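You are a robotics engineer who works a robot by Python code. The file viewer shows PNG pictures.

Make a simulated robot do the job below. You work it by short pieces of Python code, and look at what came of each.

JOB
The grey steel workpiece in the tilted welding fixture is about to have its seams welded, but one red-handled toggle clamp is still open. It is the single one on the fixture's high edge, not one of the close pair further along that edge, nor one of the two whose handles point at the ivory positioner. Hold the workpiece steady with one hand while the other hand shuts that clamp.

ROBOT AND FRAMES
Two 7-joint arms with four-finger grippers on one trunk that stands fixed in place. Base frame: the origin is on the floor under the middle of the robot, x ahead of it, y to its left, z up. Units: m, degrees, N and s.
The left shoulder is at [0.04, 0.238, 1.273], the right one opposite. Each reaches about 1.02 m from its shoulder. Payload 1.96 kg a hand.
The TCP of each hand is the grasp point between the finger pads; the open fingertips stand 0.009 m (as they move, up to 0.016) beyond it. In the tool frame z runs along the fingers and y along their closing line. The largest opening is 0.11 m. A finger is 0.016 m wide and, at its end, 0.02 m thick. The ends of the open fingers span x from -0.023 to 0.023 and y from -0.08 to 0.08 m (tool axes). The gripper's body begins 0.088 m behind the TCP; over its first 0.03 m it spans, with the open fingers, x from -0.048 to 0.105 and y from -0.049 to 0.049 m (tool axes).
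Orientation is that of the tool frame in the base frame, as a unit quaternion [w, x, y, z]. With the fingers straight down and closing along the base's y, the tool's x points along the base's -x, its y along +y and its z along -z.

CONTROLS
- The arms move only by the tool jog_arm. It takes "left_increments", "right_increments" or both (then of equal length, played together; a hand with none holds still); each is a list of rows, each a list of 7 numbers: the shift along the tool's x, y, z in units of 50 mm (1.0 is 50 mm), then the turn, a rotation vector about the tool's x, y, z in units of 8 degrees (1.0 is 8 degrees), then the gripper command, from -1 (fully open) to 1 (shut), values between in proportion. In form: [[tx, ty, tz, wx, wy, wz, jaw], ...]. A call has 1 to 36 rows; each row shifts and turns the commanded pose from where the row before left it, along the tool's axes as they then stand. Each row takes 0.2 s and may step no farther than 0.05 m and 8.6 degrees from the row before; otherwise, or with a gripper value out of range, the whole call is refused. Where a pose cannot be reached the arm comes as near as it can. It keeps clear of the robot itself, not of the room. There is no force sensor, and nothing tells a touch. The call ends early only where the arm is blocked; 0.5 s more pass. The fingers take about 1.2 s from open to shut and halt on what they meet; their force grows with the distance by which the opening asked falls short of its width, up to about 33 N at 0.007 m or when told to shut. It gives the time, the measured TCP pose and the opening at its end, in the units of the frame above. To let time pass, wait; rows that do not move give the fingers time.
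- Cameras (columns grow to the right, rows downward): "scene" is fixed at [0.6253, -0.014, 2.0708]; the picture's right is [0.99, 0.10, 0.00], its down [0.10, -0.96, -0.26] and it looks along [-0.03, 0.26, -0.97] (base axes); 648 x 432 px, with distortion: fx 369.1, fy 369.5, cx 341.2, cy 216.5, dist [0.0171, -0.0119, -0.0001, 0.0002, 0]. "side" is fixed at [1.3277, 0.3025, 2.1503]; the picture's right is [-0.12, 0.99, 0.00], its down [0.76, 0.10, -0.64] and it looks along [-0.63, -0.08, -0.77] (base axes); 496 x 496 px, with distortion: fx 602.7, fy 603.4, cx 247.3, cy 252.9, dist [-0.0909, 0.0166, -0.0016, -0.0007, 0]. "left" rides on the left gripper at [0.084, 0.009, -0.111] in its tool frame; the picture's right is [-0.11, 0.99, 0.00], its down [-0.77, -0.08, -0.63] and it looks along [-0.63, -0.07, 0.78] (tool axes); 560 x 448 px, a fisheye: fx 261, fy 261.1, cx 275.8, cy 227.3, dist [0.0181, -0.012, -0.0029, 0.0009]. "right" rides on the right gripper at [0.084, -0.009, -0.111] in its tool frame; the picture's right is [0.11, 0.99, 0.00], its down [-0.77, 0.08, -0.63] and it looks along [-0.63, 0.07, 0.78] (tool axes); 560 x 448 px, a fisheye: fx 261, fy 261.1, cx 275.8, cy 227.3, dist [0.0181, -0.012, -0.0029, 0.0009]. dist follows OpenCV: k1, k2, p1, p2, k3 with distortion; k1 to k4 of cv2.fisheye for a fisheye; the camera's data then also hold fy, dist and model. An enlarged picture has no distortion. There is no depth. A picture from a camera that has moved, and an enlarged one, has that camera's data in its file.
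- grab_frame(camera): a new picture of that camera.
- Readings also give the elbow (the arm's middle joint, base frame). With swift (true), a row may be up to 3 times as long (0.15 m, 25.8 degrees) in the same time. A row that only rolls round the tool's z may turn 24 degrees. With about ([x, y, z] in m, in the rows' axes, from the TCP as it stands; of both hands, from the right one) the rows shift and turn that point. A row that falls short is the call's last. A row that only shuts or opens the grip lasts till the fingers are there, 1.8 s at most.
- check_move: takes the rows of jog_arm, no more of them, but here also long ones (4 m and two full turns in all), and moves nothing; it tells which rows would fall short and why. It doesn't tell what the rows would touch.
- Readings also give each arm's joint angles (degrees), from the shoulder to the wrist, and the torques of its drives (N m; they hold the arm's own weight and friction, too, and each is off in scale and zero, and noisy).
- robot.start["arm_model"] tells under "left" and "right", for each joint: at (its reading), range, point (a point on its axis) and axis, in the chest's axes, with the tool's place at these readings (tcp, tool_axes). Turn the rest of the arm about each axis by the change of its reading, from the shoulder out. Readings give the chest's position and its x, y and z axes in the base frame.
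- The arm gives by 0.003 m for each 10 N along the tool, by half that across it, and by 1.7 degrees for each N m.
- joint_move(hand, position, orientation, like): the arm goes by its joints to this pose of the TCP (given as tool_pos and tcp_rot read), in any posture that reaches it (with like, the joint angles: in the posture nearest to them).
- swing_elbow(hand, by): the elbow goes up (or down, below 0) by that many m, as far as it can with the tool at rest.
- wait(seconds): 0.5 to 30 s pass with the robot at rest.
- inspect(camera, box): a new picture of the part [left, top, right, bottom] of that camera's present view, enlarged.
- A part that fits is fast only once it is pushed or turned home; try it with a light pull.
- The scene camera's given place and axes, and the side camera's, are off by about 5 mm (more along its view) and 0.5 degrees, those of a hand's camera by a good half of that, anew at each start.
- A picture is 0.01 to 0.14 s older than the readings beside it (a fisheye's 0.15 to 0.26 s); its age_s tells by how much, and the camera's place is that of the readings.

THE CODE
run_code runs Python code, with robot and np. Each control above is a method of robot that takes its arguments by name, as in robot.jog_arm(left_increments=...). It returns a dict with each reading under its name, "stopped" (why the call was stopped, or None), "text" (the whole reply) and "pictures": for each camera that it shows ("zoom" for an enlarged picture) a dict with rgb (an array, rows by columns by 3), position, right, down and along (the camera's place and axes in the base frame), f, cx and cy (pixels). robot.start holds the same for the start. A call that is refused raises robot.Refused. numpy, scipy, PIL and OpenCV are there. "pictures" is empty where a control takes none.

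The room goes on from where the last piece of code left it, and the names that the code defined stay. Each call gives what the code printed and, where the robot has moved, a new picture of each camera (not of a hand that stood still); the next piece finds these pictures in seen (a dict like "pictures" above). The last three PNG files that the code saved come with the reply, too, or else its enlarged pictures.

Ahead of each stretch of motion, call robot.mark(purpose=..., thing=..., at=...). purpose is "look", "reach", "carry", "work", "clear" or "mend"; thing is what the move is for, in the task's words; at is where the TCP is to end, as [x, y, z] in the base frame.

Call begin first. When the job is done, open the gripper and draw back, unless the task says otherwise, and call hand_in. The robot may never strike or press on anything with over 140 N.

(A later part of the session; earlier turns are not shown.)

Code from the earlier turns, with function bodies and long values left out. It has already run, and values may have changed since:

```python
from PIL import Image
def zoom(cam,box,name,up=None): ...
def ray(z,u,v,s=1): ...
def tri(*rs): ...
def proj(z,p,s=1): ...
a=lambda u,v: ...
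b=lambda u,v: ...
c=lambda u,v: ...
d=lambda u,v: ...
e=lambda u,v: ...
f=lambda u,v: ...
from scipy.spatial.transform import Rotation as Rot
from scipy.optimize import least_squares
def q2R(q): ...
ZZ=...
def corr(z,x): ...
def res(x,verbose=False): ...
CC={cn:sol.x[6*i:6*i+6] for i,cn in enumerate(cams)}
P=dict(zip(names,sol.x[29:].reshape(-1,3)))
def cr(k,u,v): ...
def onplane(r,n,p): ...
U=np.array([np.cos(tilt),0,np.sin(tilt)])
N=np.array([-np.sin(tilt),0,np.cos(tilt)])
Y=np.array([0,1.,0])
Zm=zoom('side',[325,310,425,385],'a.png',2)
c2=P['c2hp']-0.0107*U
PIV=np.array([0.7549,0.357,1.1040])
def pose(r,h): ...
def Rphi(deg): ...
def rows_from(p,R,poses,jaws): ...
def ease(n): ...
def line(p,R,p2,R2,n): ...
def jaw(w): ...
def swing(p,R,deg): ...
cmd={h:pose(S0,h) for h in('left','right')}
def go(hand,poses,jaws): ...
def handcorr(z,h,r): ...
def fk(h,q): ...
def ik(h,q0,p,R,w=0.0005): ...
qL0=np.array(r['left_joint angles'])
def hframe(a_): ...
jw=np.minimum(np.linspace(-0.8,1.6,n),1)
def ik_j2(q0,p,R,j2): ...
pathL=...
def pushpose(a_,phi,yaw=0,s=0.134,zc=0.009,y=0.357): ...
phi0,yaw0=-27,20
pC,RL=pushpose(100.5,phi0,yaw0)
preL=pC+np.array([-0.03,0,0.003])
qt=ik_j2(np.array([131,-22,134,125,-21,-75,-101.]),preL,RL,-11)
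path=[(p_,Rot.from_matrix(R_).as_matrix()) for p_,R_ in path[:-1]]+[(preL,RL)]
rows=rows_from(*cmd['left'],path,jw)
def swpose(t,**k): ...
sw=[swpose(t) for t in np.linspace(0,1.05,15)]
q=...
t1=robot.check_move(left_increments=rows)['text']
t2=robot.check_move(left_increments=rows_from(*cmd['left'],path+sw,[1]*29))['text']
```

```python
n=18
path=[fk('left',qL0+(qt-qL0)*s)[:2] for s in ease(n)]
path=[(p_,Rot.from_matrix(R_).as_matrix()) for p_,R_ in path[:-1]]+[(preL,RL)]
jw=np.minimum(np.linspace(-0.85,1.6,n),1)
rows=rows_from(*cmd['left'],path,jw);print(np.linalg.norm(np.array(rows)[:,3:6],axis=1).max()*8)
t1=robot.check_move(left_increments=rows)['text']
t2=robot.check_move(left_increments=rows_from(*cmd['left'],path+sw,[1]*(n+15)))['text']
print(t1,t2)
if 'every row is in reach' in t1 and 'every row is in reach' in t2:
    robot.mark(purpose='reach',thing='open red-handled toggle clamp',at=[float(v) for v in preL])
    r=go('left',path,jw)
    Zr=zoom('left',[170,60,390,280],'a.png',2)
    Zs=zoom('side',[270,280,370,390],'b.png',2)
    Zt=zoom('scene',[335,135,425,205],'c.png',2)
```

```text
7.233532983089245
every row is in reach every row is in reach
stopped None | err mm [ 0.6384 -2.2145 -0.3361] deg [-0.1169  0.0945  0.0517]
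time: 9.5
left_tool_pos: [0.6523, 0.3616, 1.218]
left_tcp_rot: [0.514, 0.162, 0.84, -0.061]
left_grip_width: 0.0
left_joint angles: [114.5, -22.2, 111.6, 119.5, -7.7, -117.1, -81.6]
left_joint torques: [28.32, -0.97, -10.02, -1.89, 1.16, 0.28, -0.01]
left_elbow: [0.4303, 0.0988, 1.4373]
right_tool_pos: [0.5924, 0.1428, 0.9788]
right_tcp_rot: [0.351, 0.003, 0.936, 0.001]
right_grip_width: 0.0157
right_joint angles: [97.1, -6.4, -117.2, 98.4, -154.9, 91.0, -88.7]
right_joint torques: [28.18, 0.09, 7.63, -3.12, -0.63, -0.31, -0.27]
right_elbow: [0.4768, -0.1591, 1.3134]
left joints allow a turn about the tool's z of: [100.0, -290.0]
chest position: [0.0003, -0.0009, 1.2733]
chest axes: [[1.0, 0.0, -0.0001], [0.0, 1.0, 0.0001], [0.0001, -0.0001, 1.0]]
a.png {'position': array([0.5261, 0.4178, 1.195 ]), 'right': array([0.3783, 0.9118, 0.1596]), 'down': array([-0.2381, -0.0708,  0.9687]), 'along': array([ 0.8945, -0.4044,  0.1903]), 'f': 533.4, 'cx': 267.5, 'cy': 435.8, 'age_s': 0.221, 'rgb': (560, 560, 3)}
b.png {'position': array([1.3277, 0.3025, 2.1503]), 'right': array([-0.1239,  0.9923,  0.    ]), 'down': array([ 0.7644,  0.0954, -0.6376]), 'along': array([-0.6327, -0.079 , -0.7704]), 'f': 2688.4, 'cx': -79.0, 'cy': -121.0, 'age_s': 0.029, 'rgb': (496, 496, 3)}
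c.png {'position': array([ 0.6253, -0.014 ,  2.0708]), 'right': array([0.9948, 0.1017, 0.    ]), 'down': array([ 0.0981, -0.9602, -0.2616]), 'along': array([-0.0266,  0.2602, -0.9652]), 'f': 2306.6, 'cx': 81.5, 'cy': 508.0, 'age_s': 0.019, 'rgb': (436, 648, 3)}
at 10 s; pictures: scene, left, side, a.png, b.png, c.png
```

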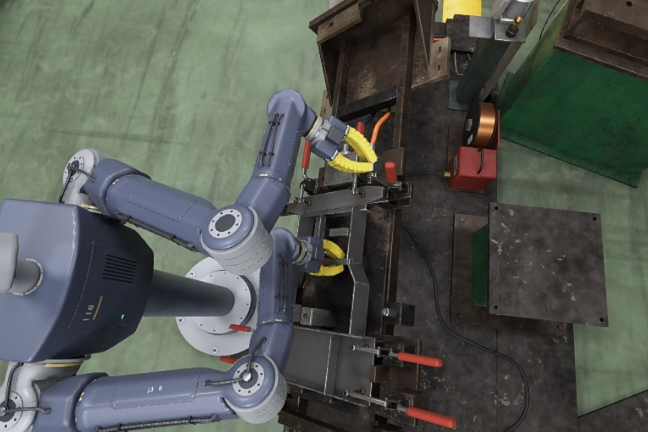

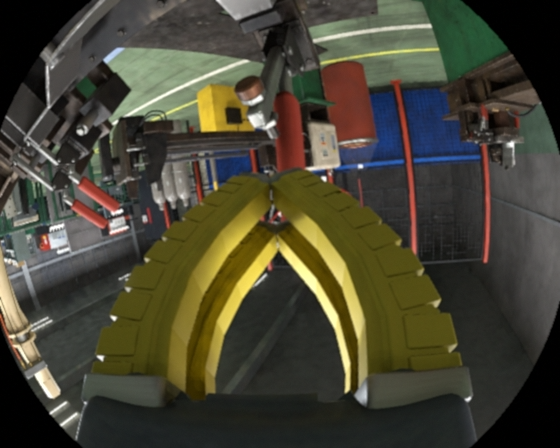

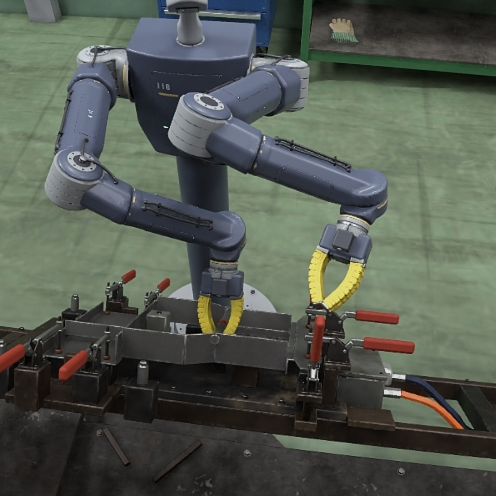

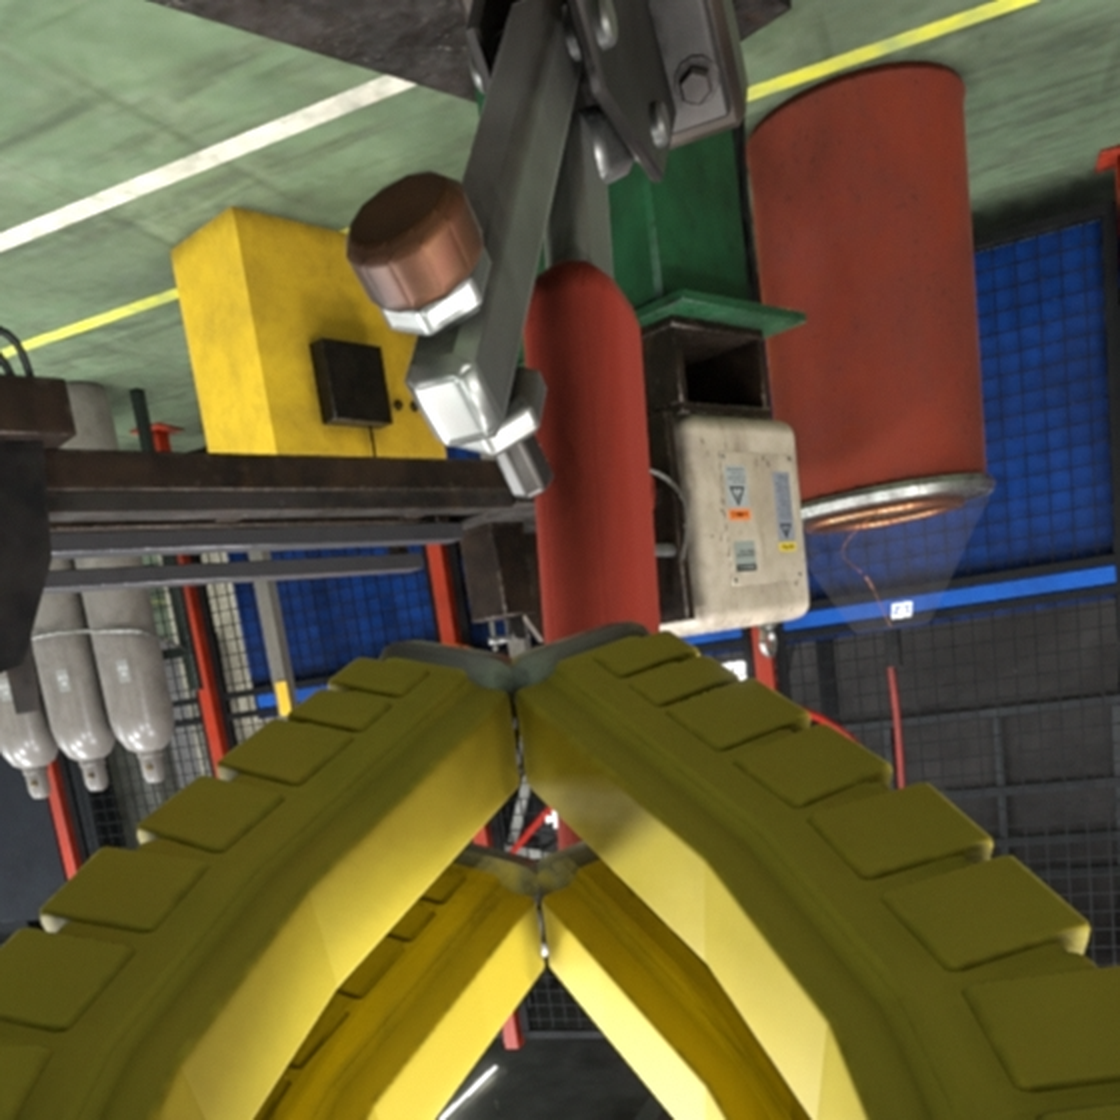

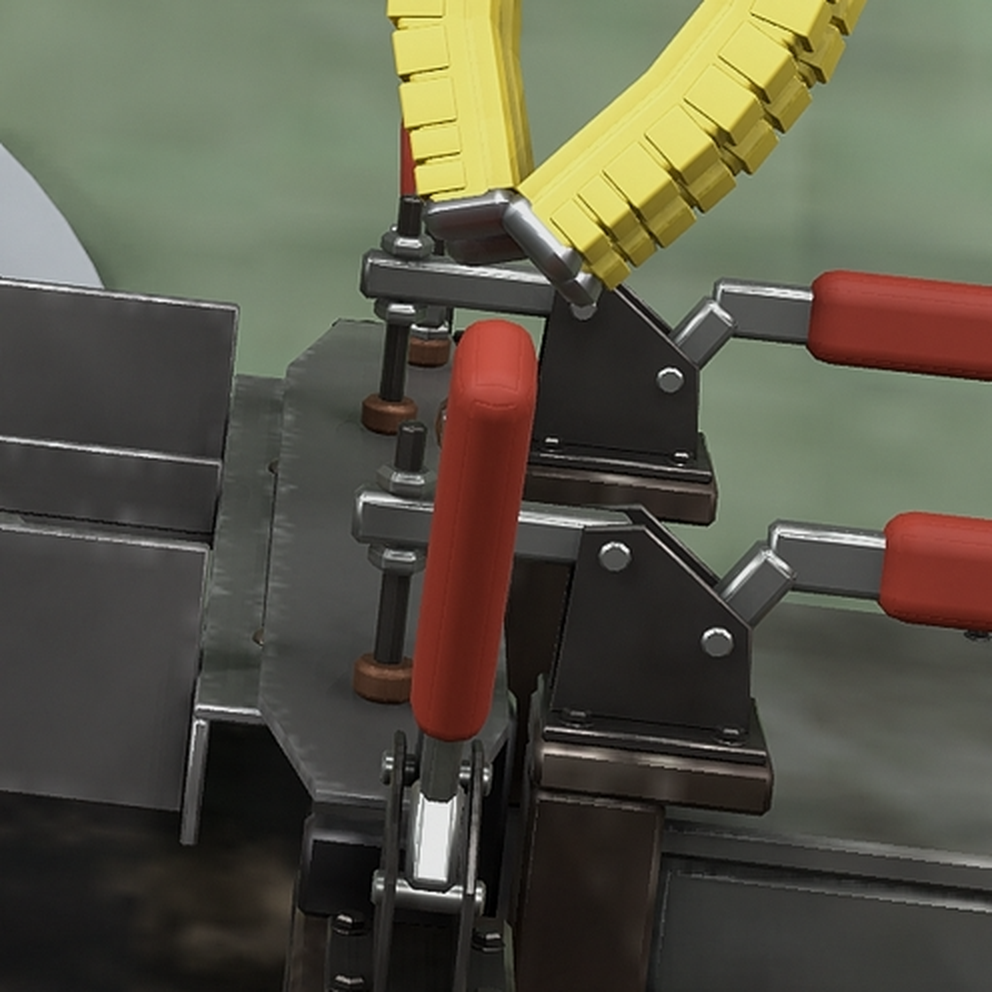

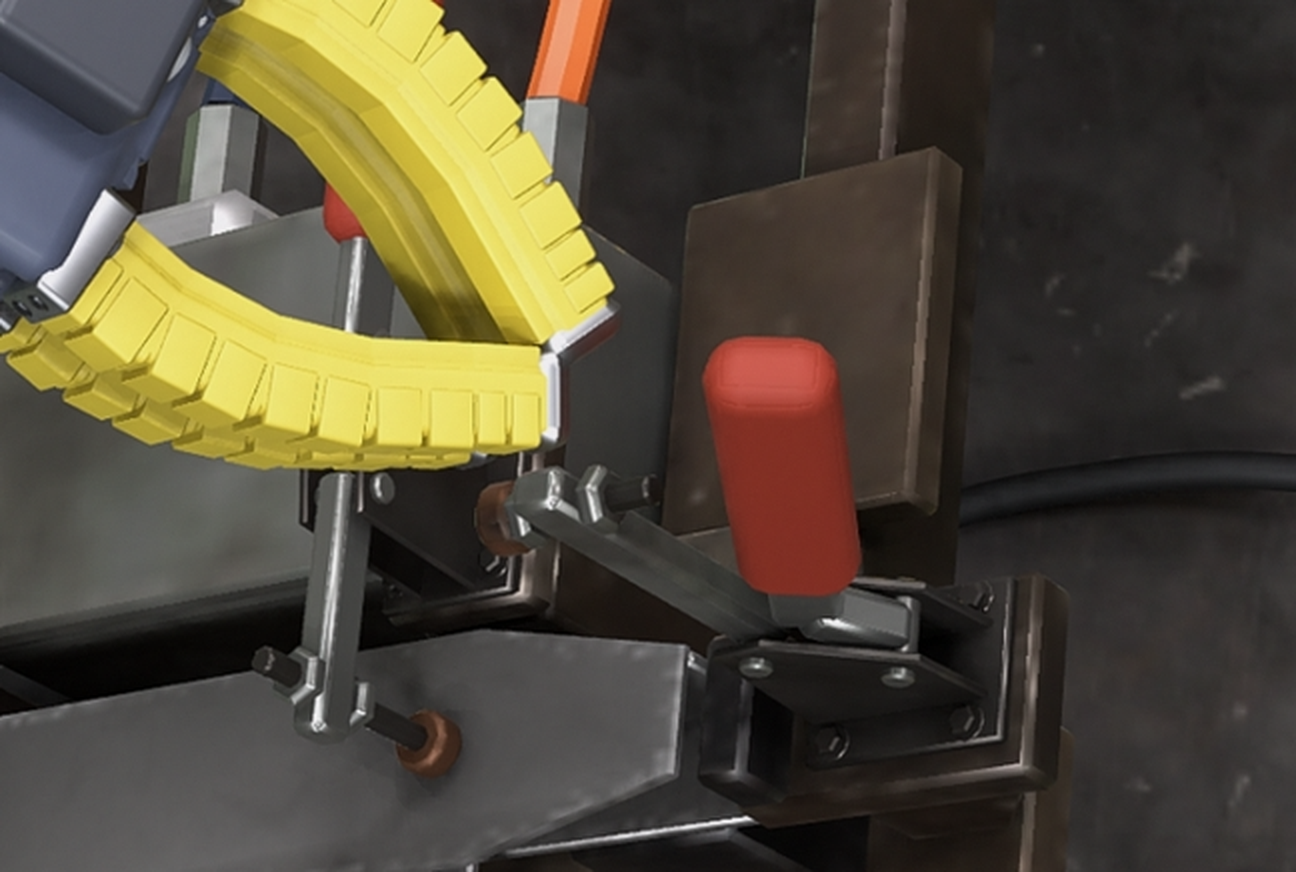

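```python
ZZ['s']=(Zs,2,'side');ZZ['t']=(Zt,2,'scene')
pLm,RLm=pose(r,'left')
zr=handcorr(Zr,'left',r)
for nm,(u1,u2) in dict(groove=((508,207),(557,352)),cm=((432,218),(560,441)),cp=((572,275),(616,316)),tip=((493,362),(770,366))).items():
    p,e_=tri(cr('s',*u1),cr('t',*u2));print(nm,p,e_,RLm.T@(p-pLm))
print('spindle',tri(cr('t',652,490),ray(zr,532,487,2)), tri(cr('a',443,274),cr('d',217,683),cr('c',588,660),ray(zr,532,487,2)))
print('hp_far',tri(cr('b',478,692),cr('d',301,702),ray(zr,661,123,2)), proj(zr,P['hp_far'],2),proj(zr,P['boltD'],2))
for uv in [(510,672),(538,872)]:
    p=onplane(ray(zr,*uv,2),RLm[:,0],pLm+RLm[:,0]*(0.023 if uv[1]<700 else -0.007));print(RLm.T@(p-pLm))
D,M=hframe(100.5)
for s_ in (0.05,0.08,0.1): print(proj(zr,PIV+s_*D+0.02*M,2))
```

```text
groove [0.665  0.3582 1.235 ] [0.5, 0.5] [-0.021   0.0022  0.0037]
cm [0.667  0.3422 1.2304] [0.4, 0.4] [-0.0212 -0.0125  0.0119]
cp [0.676  0.3716 1.2276] [0.7, 0.7] [-0.0163  0.0179  0.0129]
tip [0.7068 0.357  1.2398] [0.9, 0.9] [-0.0431  0.0153  0.0371]
spindle (array([0.6896, 0.3554, 1.171 ]), [2.1, 2.1]) (array([0.6897, 0.3561, 1.1724]), [1.1, 0.8, 1.9, 3.4])
hp_far (array([0.7545, 0.3665, 1.1028]), [1.8, 2.3, 2.8]) [679.1552 149.0679] [711.5102  99.0768]
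[ 0.023  -0.0009  0.0023]
[-0.007  -0.0006  0.0025]
[611.4836 380.3302]
[624.4588 549.824 ]
[633.0485 662.0311]
at 10 s; pictures: none, as the robot has not moved
```

```python
def swpose(t):
    a_=100.5-59.4*t;tt=float(np.clip(t,0,1));yy=5+(yaw0-5)*max(0,1-tt/0.9)
    return pushpose(a_,phi0+(-48.9-phi0)*tt,yy,s=0.133,zc=0.005+0.002*(1-tt),y=0.357)
p0_,R0_=cmd['left'];p1_,R1_=swpose(0)
ts=[0.04,0.09,0.15,0.22,0.30,0.38,0.46,0.54,0.62,0.69,0.76,0.82,0.87,0.915,0.95,0.98,1.005,1.02]
path=[(p0_+(p1_-p0_)*s,R0_) for s in (0.22,0.52,0.8,1.0)]+[swpose(t) for t in ts]
rows=rows_from(*cmd['left'],path,[1]*len(path))
t1=robot.check_move(left_increments=rows)['text'];print(t1,path[-1][0],path[-1][0]@N)
if 'every row is in reach' in t1:
    robot.mark(purpose='work',thing='open red-handled toggle clamp',at=[float(v) for v in path[-1][0]])
    r=go('left',path,[1]*len(path))
    Zu=zoom('left',[150,20,400,270],'a.png',2)
    Zv=zoom('side',[265,300,375,420],'b.png',2)
    Zw=zoom('scene',[345,140,465,220],'c.png',2)
```

```text
every row is in reach [0.8166 0.3574 1.2046] 0.37089946430472565
stopped None | err mm [-5.7414  2.4023  3.7042] deg [ 0.007  -0.0495  0.0661]
time: 14.2
left_tool_pos: [0.8109, 0.3598, 1.2083]
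left_tcp_rot: [0.351, 0.015, 0.935, -0.041]
left_grip_width: 0.0014
left_joint angles: [104.9, -21.4, 99.2, 80.2, -40.2, -86.8, -40.5]
left_joint torques: [30.75, -1.89, -7.9, -5.66, 2.44, 1.73, 0.1]
left_elbow: [0.4517, 0.1084, 1.3776]
right_tool_pos: [0.592, 0.1427, 0.979]
right_tcp_rot: [0.352, 0.003, 0.936, 0.002]
right_grip_width: 0.015
right_joint angles: [97.1, -6.3, -117.2, 98.4, -154.9, 90.9, -88.7]
right_joint torques: [28.23, 0.26, 7.84, -2.69, -0.42, 0.0, -0.33]
right_elbow: [0.4768, -0.1591, 1.3134]
left joints allow a turn about the tool's z of: [100.0, -230.0]
chest position: [-0.0015, -0.0005, 1.2742]
chest axes: [[1.0, 0.0005, 0.0009], [-0.0005, 1.0, 0.0001], [-0.0009, -0.0001, 1.0]]
a.png {'position': array([0.6743, 0.3789, 1.236 ]), 'right': array([0.136 , 0.9907, 0.0042]), 'down': array([ 0.1657, -0.0269,  0.9859]), 'along': array([ 0.9768, -0.1334, -0.1678]), 'f': 410.8, 'cx': 282.1, 'cy': 475.6, 'age_s': 0.217, 'rgb': (560, 560, 3)}
b.png {'position': array([1.3277, 0.3025, 2.1503]), 'right': array([-0.1239,  0.9923,  0.    ]), 'down': array([ 0.7644,  0.0954, -0.6376]), 'along': array([-0.6327, -0.079 , -0.7704]), 'f': 2450.6, 'cx': -51.1, 'cy': -191.7, 'age_s': 0.025, 'rgb': (496, 496, 3)}
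c.png {'position': array([ 0.6253, -0.014 ,  2.0708]), 'right': array([0.9948, 0.1017, 0.    ]), 'down': array([ 0.0981, -0.9602, -0.2616]), 'along': array([-0.0266,  0.2602, -0.9652]), 'f': 1996.6, 'cx': -20.6, 'cy': 415.1, 'age_s': 0.047, 'rgb': (436, 648, 3)}
at 14 s; pictures: scene, left, side, a.png, b.png, c.png
```

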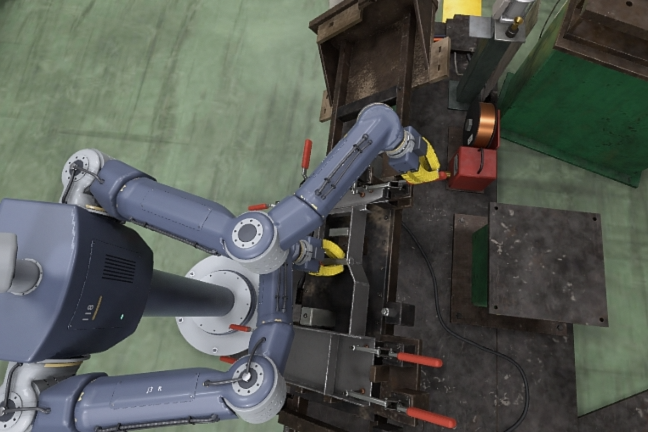

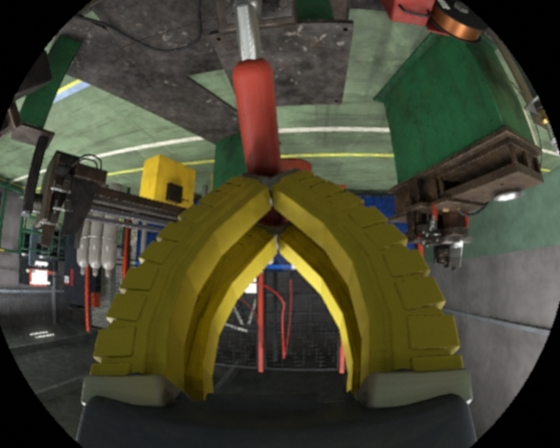

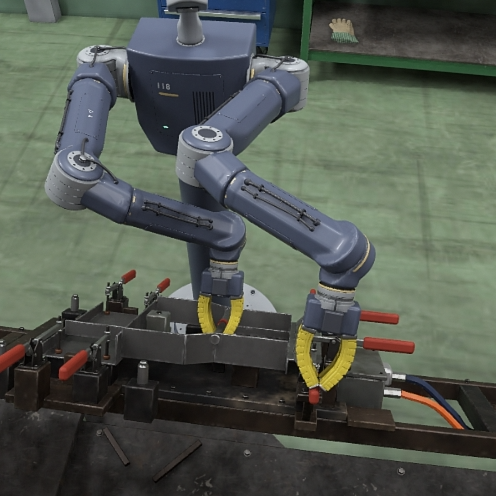

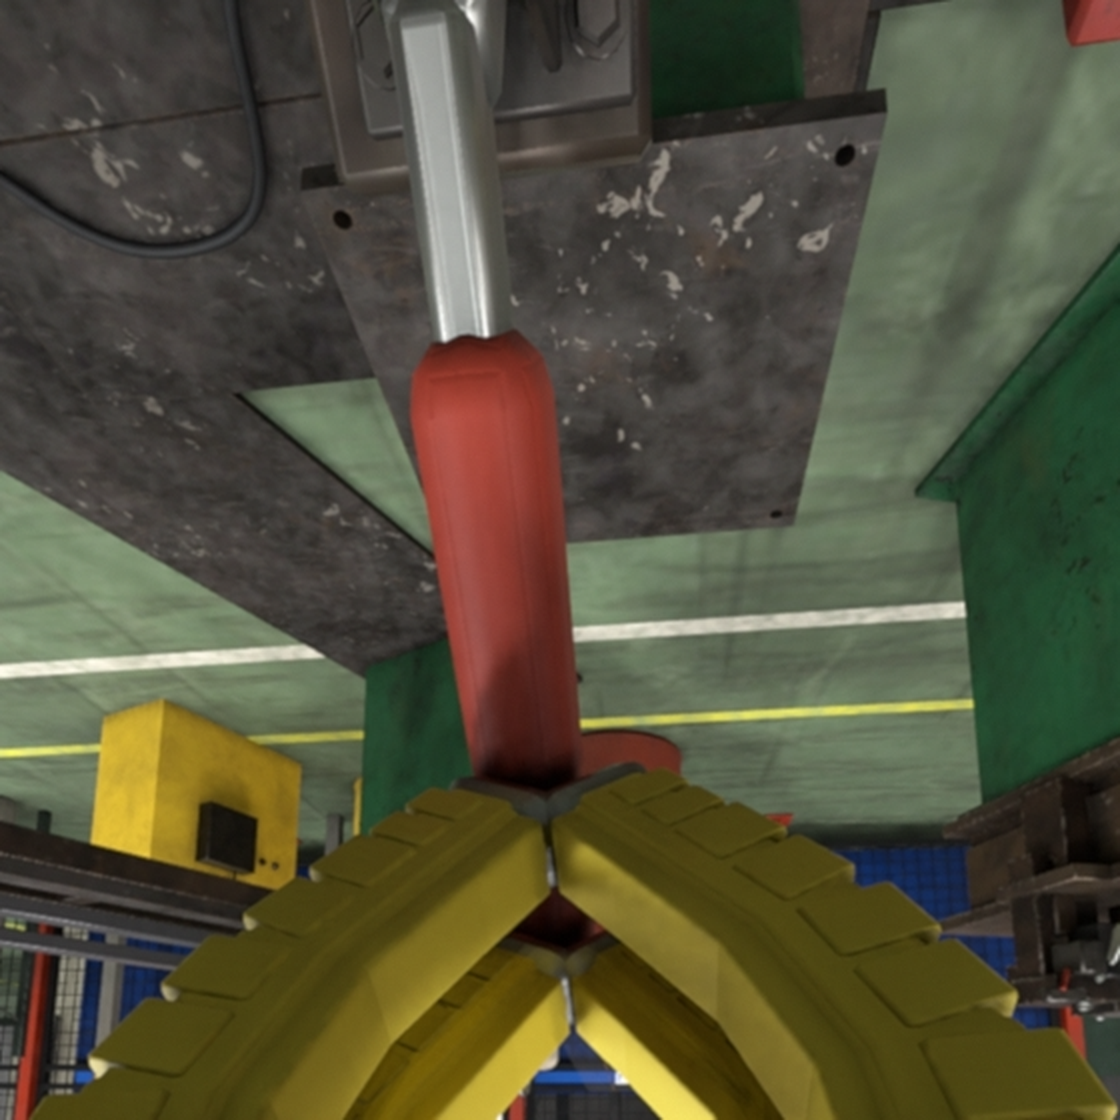

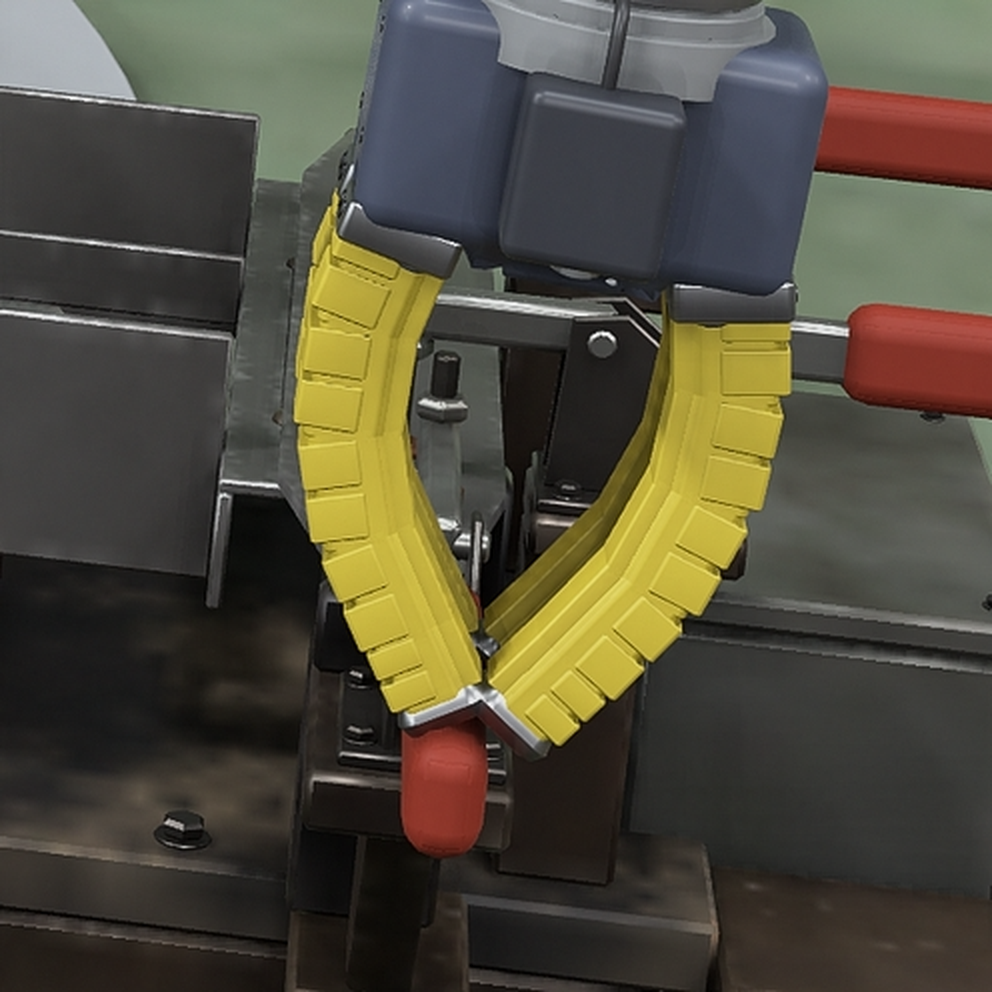

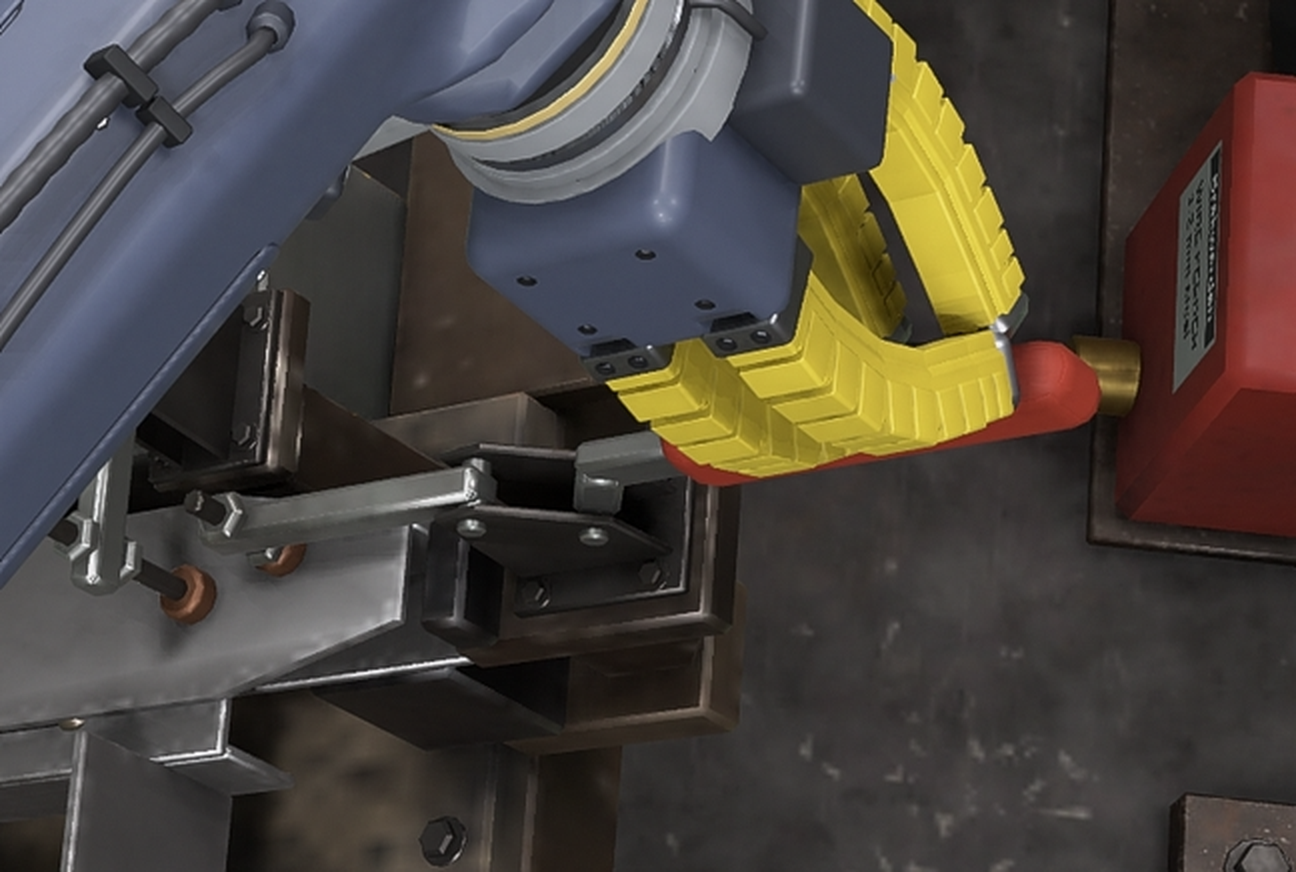

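```python
import cv2
def hull_pts(piv,D,M,Wd):
    pts=[];rad=0.0075
    for s_ in (0.0378+rad,0.1467-rad):
        for m_ in (0.006+rad,0.0335-rad):
            for w_ in (-0.0087+rad,0.0087-rad):
                c_=piv+s_*D+m_*M+w_*Wd
                for v in dirs: pts.append(c_+rad*v)
    return pts
dirs=np.random.default_rng(1).normal(size=(300,3));dirs/=np.linalg.norm(dirs,axis=1)[:,None]
def overlay(z,zc_,items,name,crop=None,up=3):
    im=cv2.resize(z['rgb'],None,fx=up,fy=up,interpolation=cv2.INTER_CUBIC)
    for pts,col in items:
        uv=np.array([proj(zc_,p,up) for p in pts],np.float32)
        cv2.polylines(im,[cv2.convexHull(uv).round().astype(np.int32)],True,col,1)
    if crop: im=im[crop[1]*up//2:crop[3]*up//2,crop[0]*up//2:crop[2]*up//2]
    Image.fromarray(im).save(name)
it=[(hull_pts(PIV,*hframe(a_),Y),col) for a_,col in((41.1,(0,255,0)),(45,(0,255,255)))]
overlay(Zv,corr(Zv,CC['side']),it,'a.png',(280,560,640,920),5)
overlay(Zw,corr(Zw,CC['scene']),it,'b.png',(620,280,1160,540),4)
overlay(Zm,corr(Zm,CC['side']),[(hull_pts(c2,Y,N,U),(0,255,0))],'c.png',(300,320,960,620),3)
ZZ['v']=(Zv,2,'side');ZZ['w']=(Zw,2,'scene')
p,e_=tri(cr('v',447,357),cr('w',195,501));print('spindle top',p,e_,p@U,p@N,'c2',P['c2sp']@N)
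ap=(P['ap']+P['ap_far'])/2
for nm,uv in dict(armroot=(466,478),armend=(245,515)).items():
    p=onplane(cr('w',*uv),Y,PIV-0.003*Y);print(nm,p@U,p@N)
```

```text
spindle top [0.6507 0.3579 1.0681] [0.0, 0.0] 1.1925093215701092 0.37708005457850824 c2 0.4019421879230676
armroot 1.2743921646611305 0.36845308995473214
armend 1.2050938649014136 0.3708832879568935
at 14 s; pictures: a.png, b.png, c.png
```

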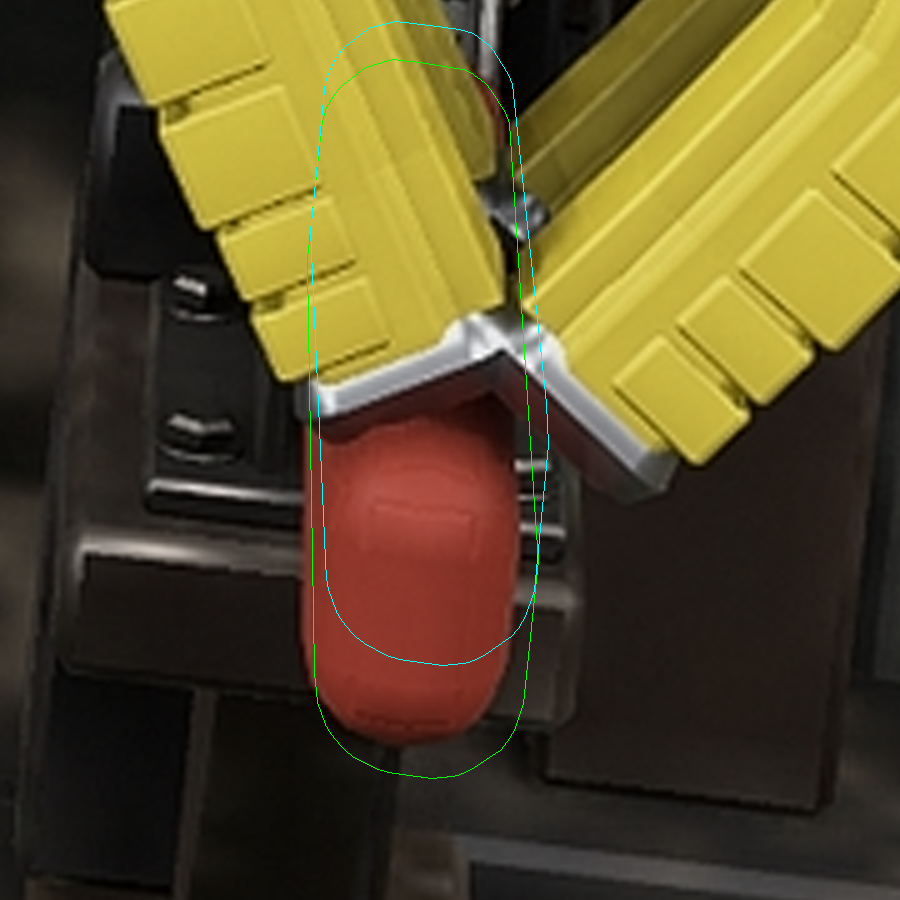

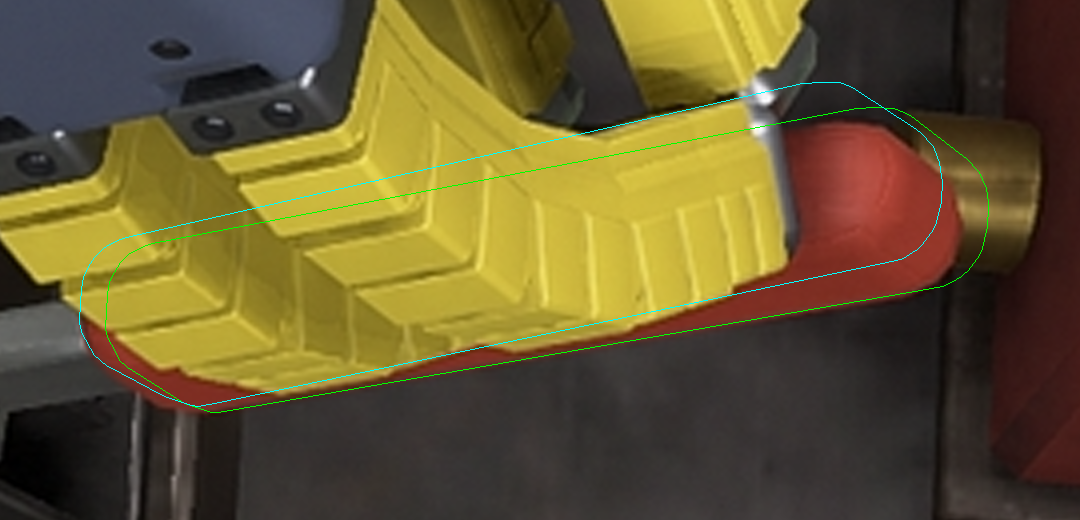

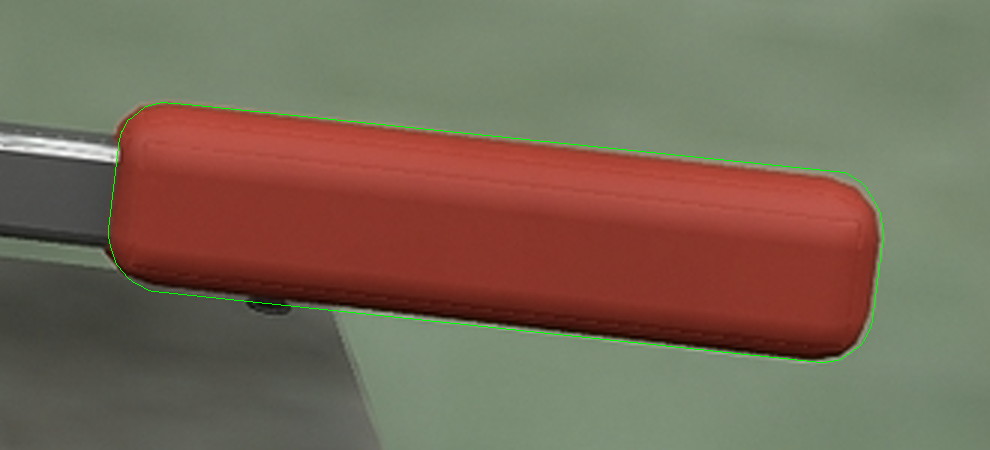

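```python
p0_,R0_=cmd['left']
path=[(p0_-N*d_,R0_) for d_ in (0.002,0.004,0.005)]
robot.mark(purpose='work',thing='open red-handled toggle clamp',at=[float(v) for v in path[-1][0]])
r=go('left',path,[1]*3)
print('TCP n',pose(r,'left')[0]@N)
Zv2=zoom('side',[265,300,375,420],'x.png',2)
Zw2=zoom('scene',[345,140,465,220],'x.png',2)
overlay(Zv2,corr(Zv2,CC['side']),it,'a.png',(280,560,640,920),5)
overlay(Zw2,corr(Zw2,CC['scene']),it,'b.png',(100,280,1160,680),3)
import os;os.remove('x.png')
```

```text
stopped None | err mm [-7.3283  3.8023  6.872 ] deg [ 0.1528 -0.1536  0.1378]
time: 15.0
left_tool_pos: [0.8126, 0.3612, 1.2077]
left_tcp_rot: [0.352, 0.016, 0.935, -0.042]
left_grip_width: 0.0025
left_joint angles: [105.3, -21.2, 100.1, 79.9, -41.0, -85.9, -41.0]
left_joint torques: [25.88, -2.75, -5.77, -6.77, 2.55, 2.16, 0.12]
left_elbow: [0.4504, 0.1084, 1.3775]
right_tool_pos: [0.5919, 0.1427, 0.9792]
right_tcp_rot: [0.352, 0.003, 0.936, 0.002]
right_grip_width: 0.015
right_joint angles: [97.1, -6.4, -117.2, 98.3, -154.8, 90.9, -88.7]
right_joint torques: [28.84, 0.68, 8.01, -1.95, -0.39, 0.19, -0.24]
right_elbow: [0.4768, -0.1591, 1.3134]
left joints allow a turn about the tool's z of: [100.0, -230.0]
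chest position: [-0.002, -0.0006, 1.2742]
chest axes: [[1.0, 0.0002, 0.0013], [-0.0002, 1.0, 0.0001], [-0.0013, -0.0001, 1.0]]
TCP n 0.3758953841504059
x.png {'position': array([1.3277, 0.3025, 2.1503]), 'right': array([-0.1239,  0.9923,  0.    ]), 'down': array([ 0.7644,  0.0954, -0.6376]), 'along': array([-0.6327, -0.079 , -0.7704]), 'f': 2450.6, 'cx': -51.1, 'cy': -191.7, 'age_s': 0.024, 'rgb': (496, 496, 3)}
x.png {'position': array([ 0.6253, -0.014 ,  2.0708]), 'right': array([0.9948, 0.1017, 0.    ]), 'down': array([ 0.0981, -0.9602, -0.2616]), 'along': array([-0.0266,  0.2602, -0.9652]), 'f': 1996.6, 'cx': -20.6, 'cy': 415.1, 'age_s': 0.047, 'rgb': (436, 648, 3)}
at 15 s; pictures: scene, side, a.png, b.png
```

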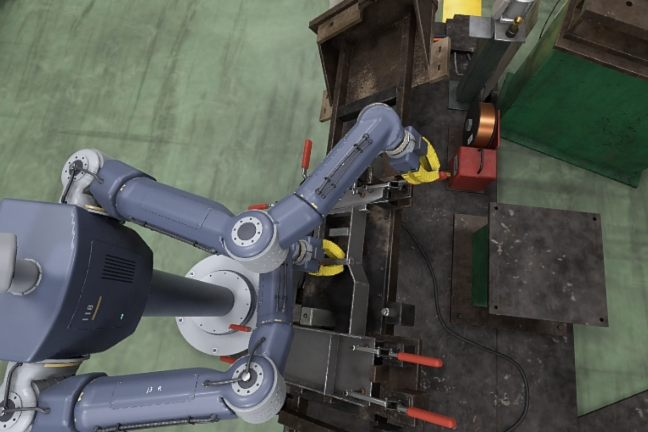

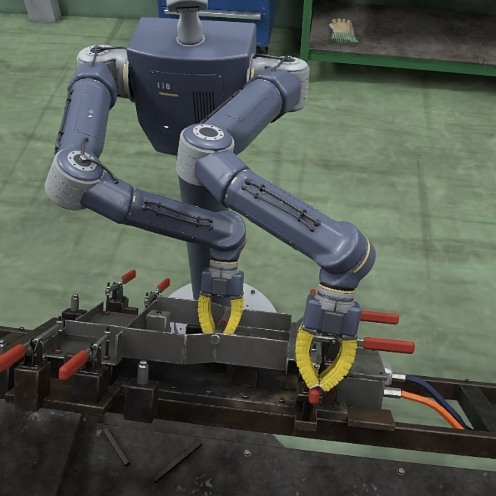

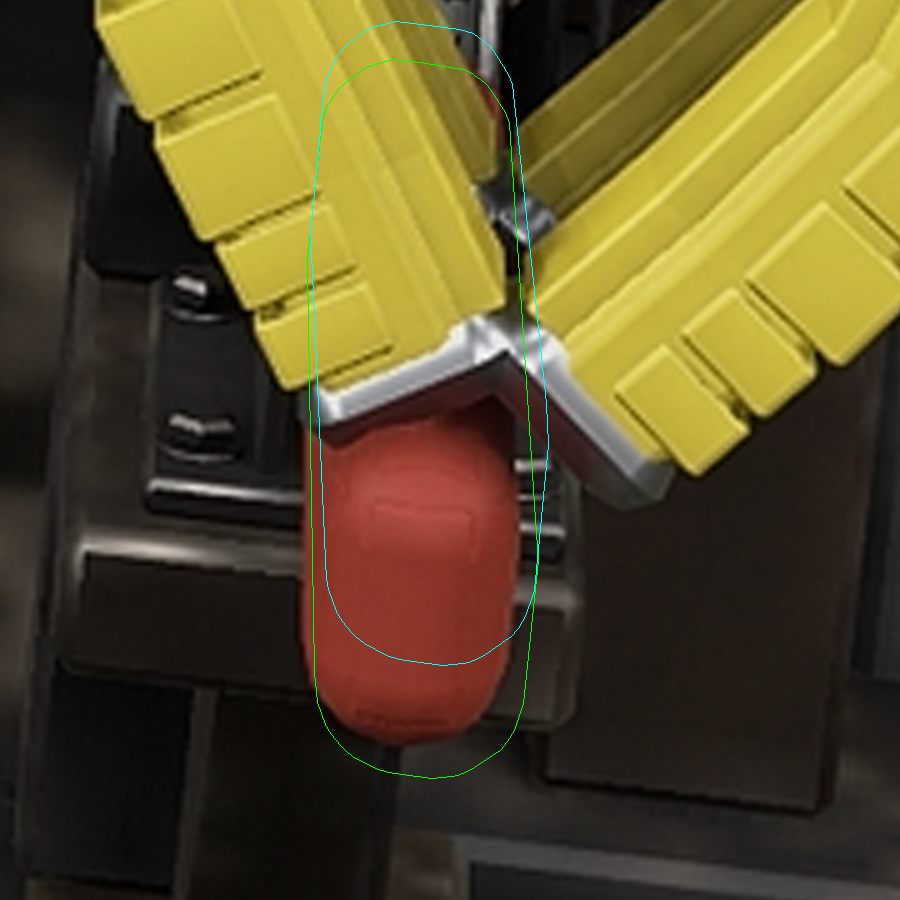

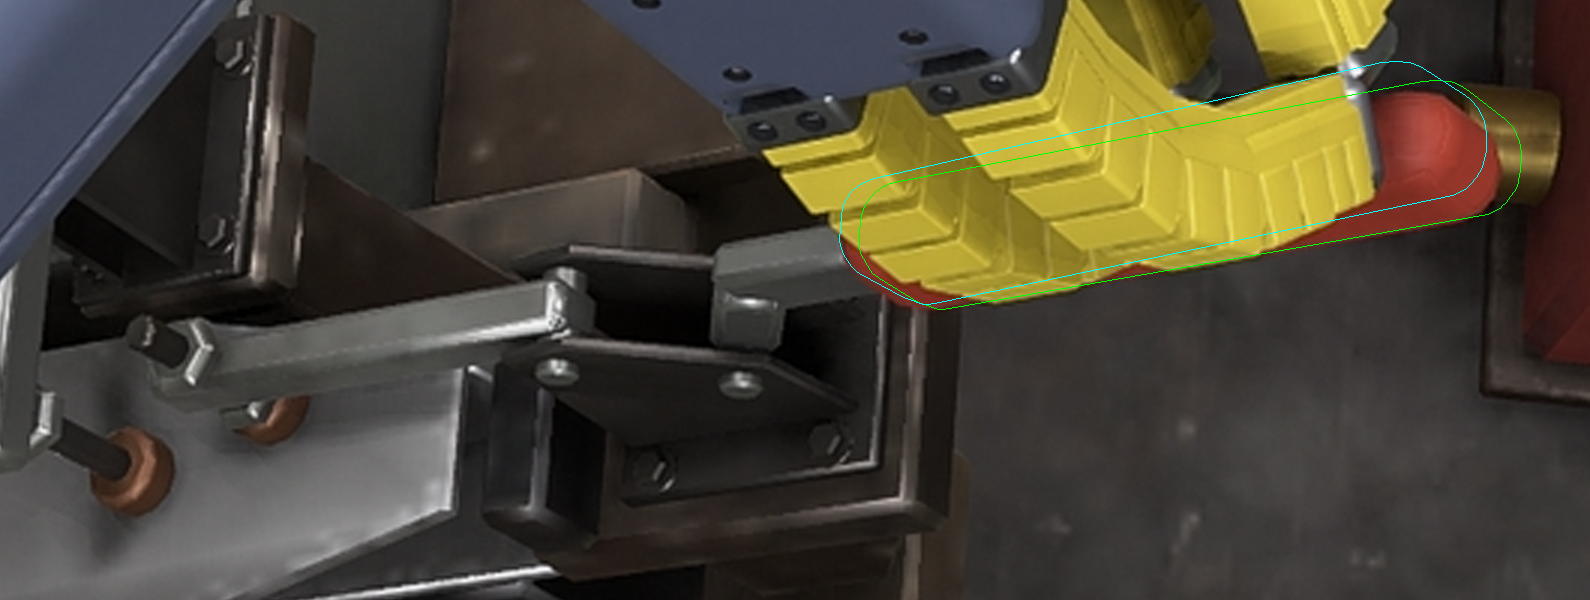

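```python
p0_,R0_=cmd['left']
n=10
es=ease(n)
path=[(p0_+N*0.13*s+Y*0.05*s**2.5,R0_) for s in es]
jw=[1,1,1,0.6,0.2,-0.2,-0.6,-1,-1,-1]
t1=robot.check_move(left_increments=rows_from(*cmd['left'],path,jw))['text'];print(t1)
if 'every row is in reach' in t1:
    robot.mark(purpose='clear',thing='red-handled toggle clamp',at=[float(v) for v in path[-1][0]])
    r=go('left',path,jw)
    Zv3=zoom('side',[265,300,375,420],'a.png',2)
    Zw3=zoom('scene',[345,140,465,220],'b.png',2)
    overlay(Zv3,corr(Zv3,CC['side']),it,'c.png',(280,560,640,920),5)
```

```text
every row is in reach
stopped None | err mm [ 0.1305  0.7023 -1.4912] deg [-0.1806 -0.0573 -0.1081]
time: 17.4
left_tool_pos: [0.7346, 0.4081, 1.2973]
left_tcp_rot: [0.351, 0.013, 0.935, -0.04]
left_grip_width: 0.1103
left_joint angles: [115.1, -19.6, 98.3, 89.4, -43.5, -97.5, -43.2]
left_joint torques: [31.92, -1.65, -10.56, -3.18, 0.85, 0.44, 0.06]
left_elbow: [0.4323, 0.1203, 1.4504]
right_tool_pos: [0.5923, 0.1428, 0.9787]
right_tcp_rot: [0.351, 0.003, 0.936, 0.0]
right_grip_width: 0.0152
right_joint angles: [97.2, -6.4, -117.2, 98.5, -154.8, 91.0, -88.6]
right_joint torques: [29.46, 1.5, 8.84, -3.83, -0.63, -0.07, -0.16]
right_elbow: [0.4768, -0.1591, 1.3134]
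left joints allow a turn about the tool's z of: [180.0, -230.0]
chest position: [-0.0005, 0.0002, 1.2731]
chest axes: [[1.0, 0.0, -0.0001], [0.0, 1.0, 0.0], [0.0001, 0.0, 1.0]]
a.png {'position': array([1.3277, 0.3025, 2.1503]), 'right': array([-0.1239,  0.9923,  0.    ]), 'down': array([ 0.7644,  0.0954, -0.6376]), 'along': array([-0.6327, -0.079 , -0.7704]), 'f': 2450.6, 'cx': -51.1, 'cy': -191.7, 'age_s': 0.022, 'rgb': (496, 496, 3)}
b.png {'position': array([ 0.6253, -0.014 ,  2.0708]), 'right': array([0.9948, 0.1017, 0.    ]), 'down': array([ 0.0981, -0.9602, -0.2616]), 'along': array([-0.0266,  0.2602, -0.9652]), 'f': 1996.6, 'cx': -20.6, 'cy': 415.1, 'age_s': 0.044, 'rgb': (436, 648, 3)}
at 17 s; pictures: scene, left, side, a.png, b.png, c.png
```

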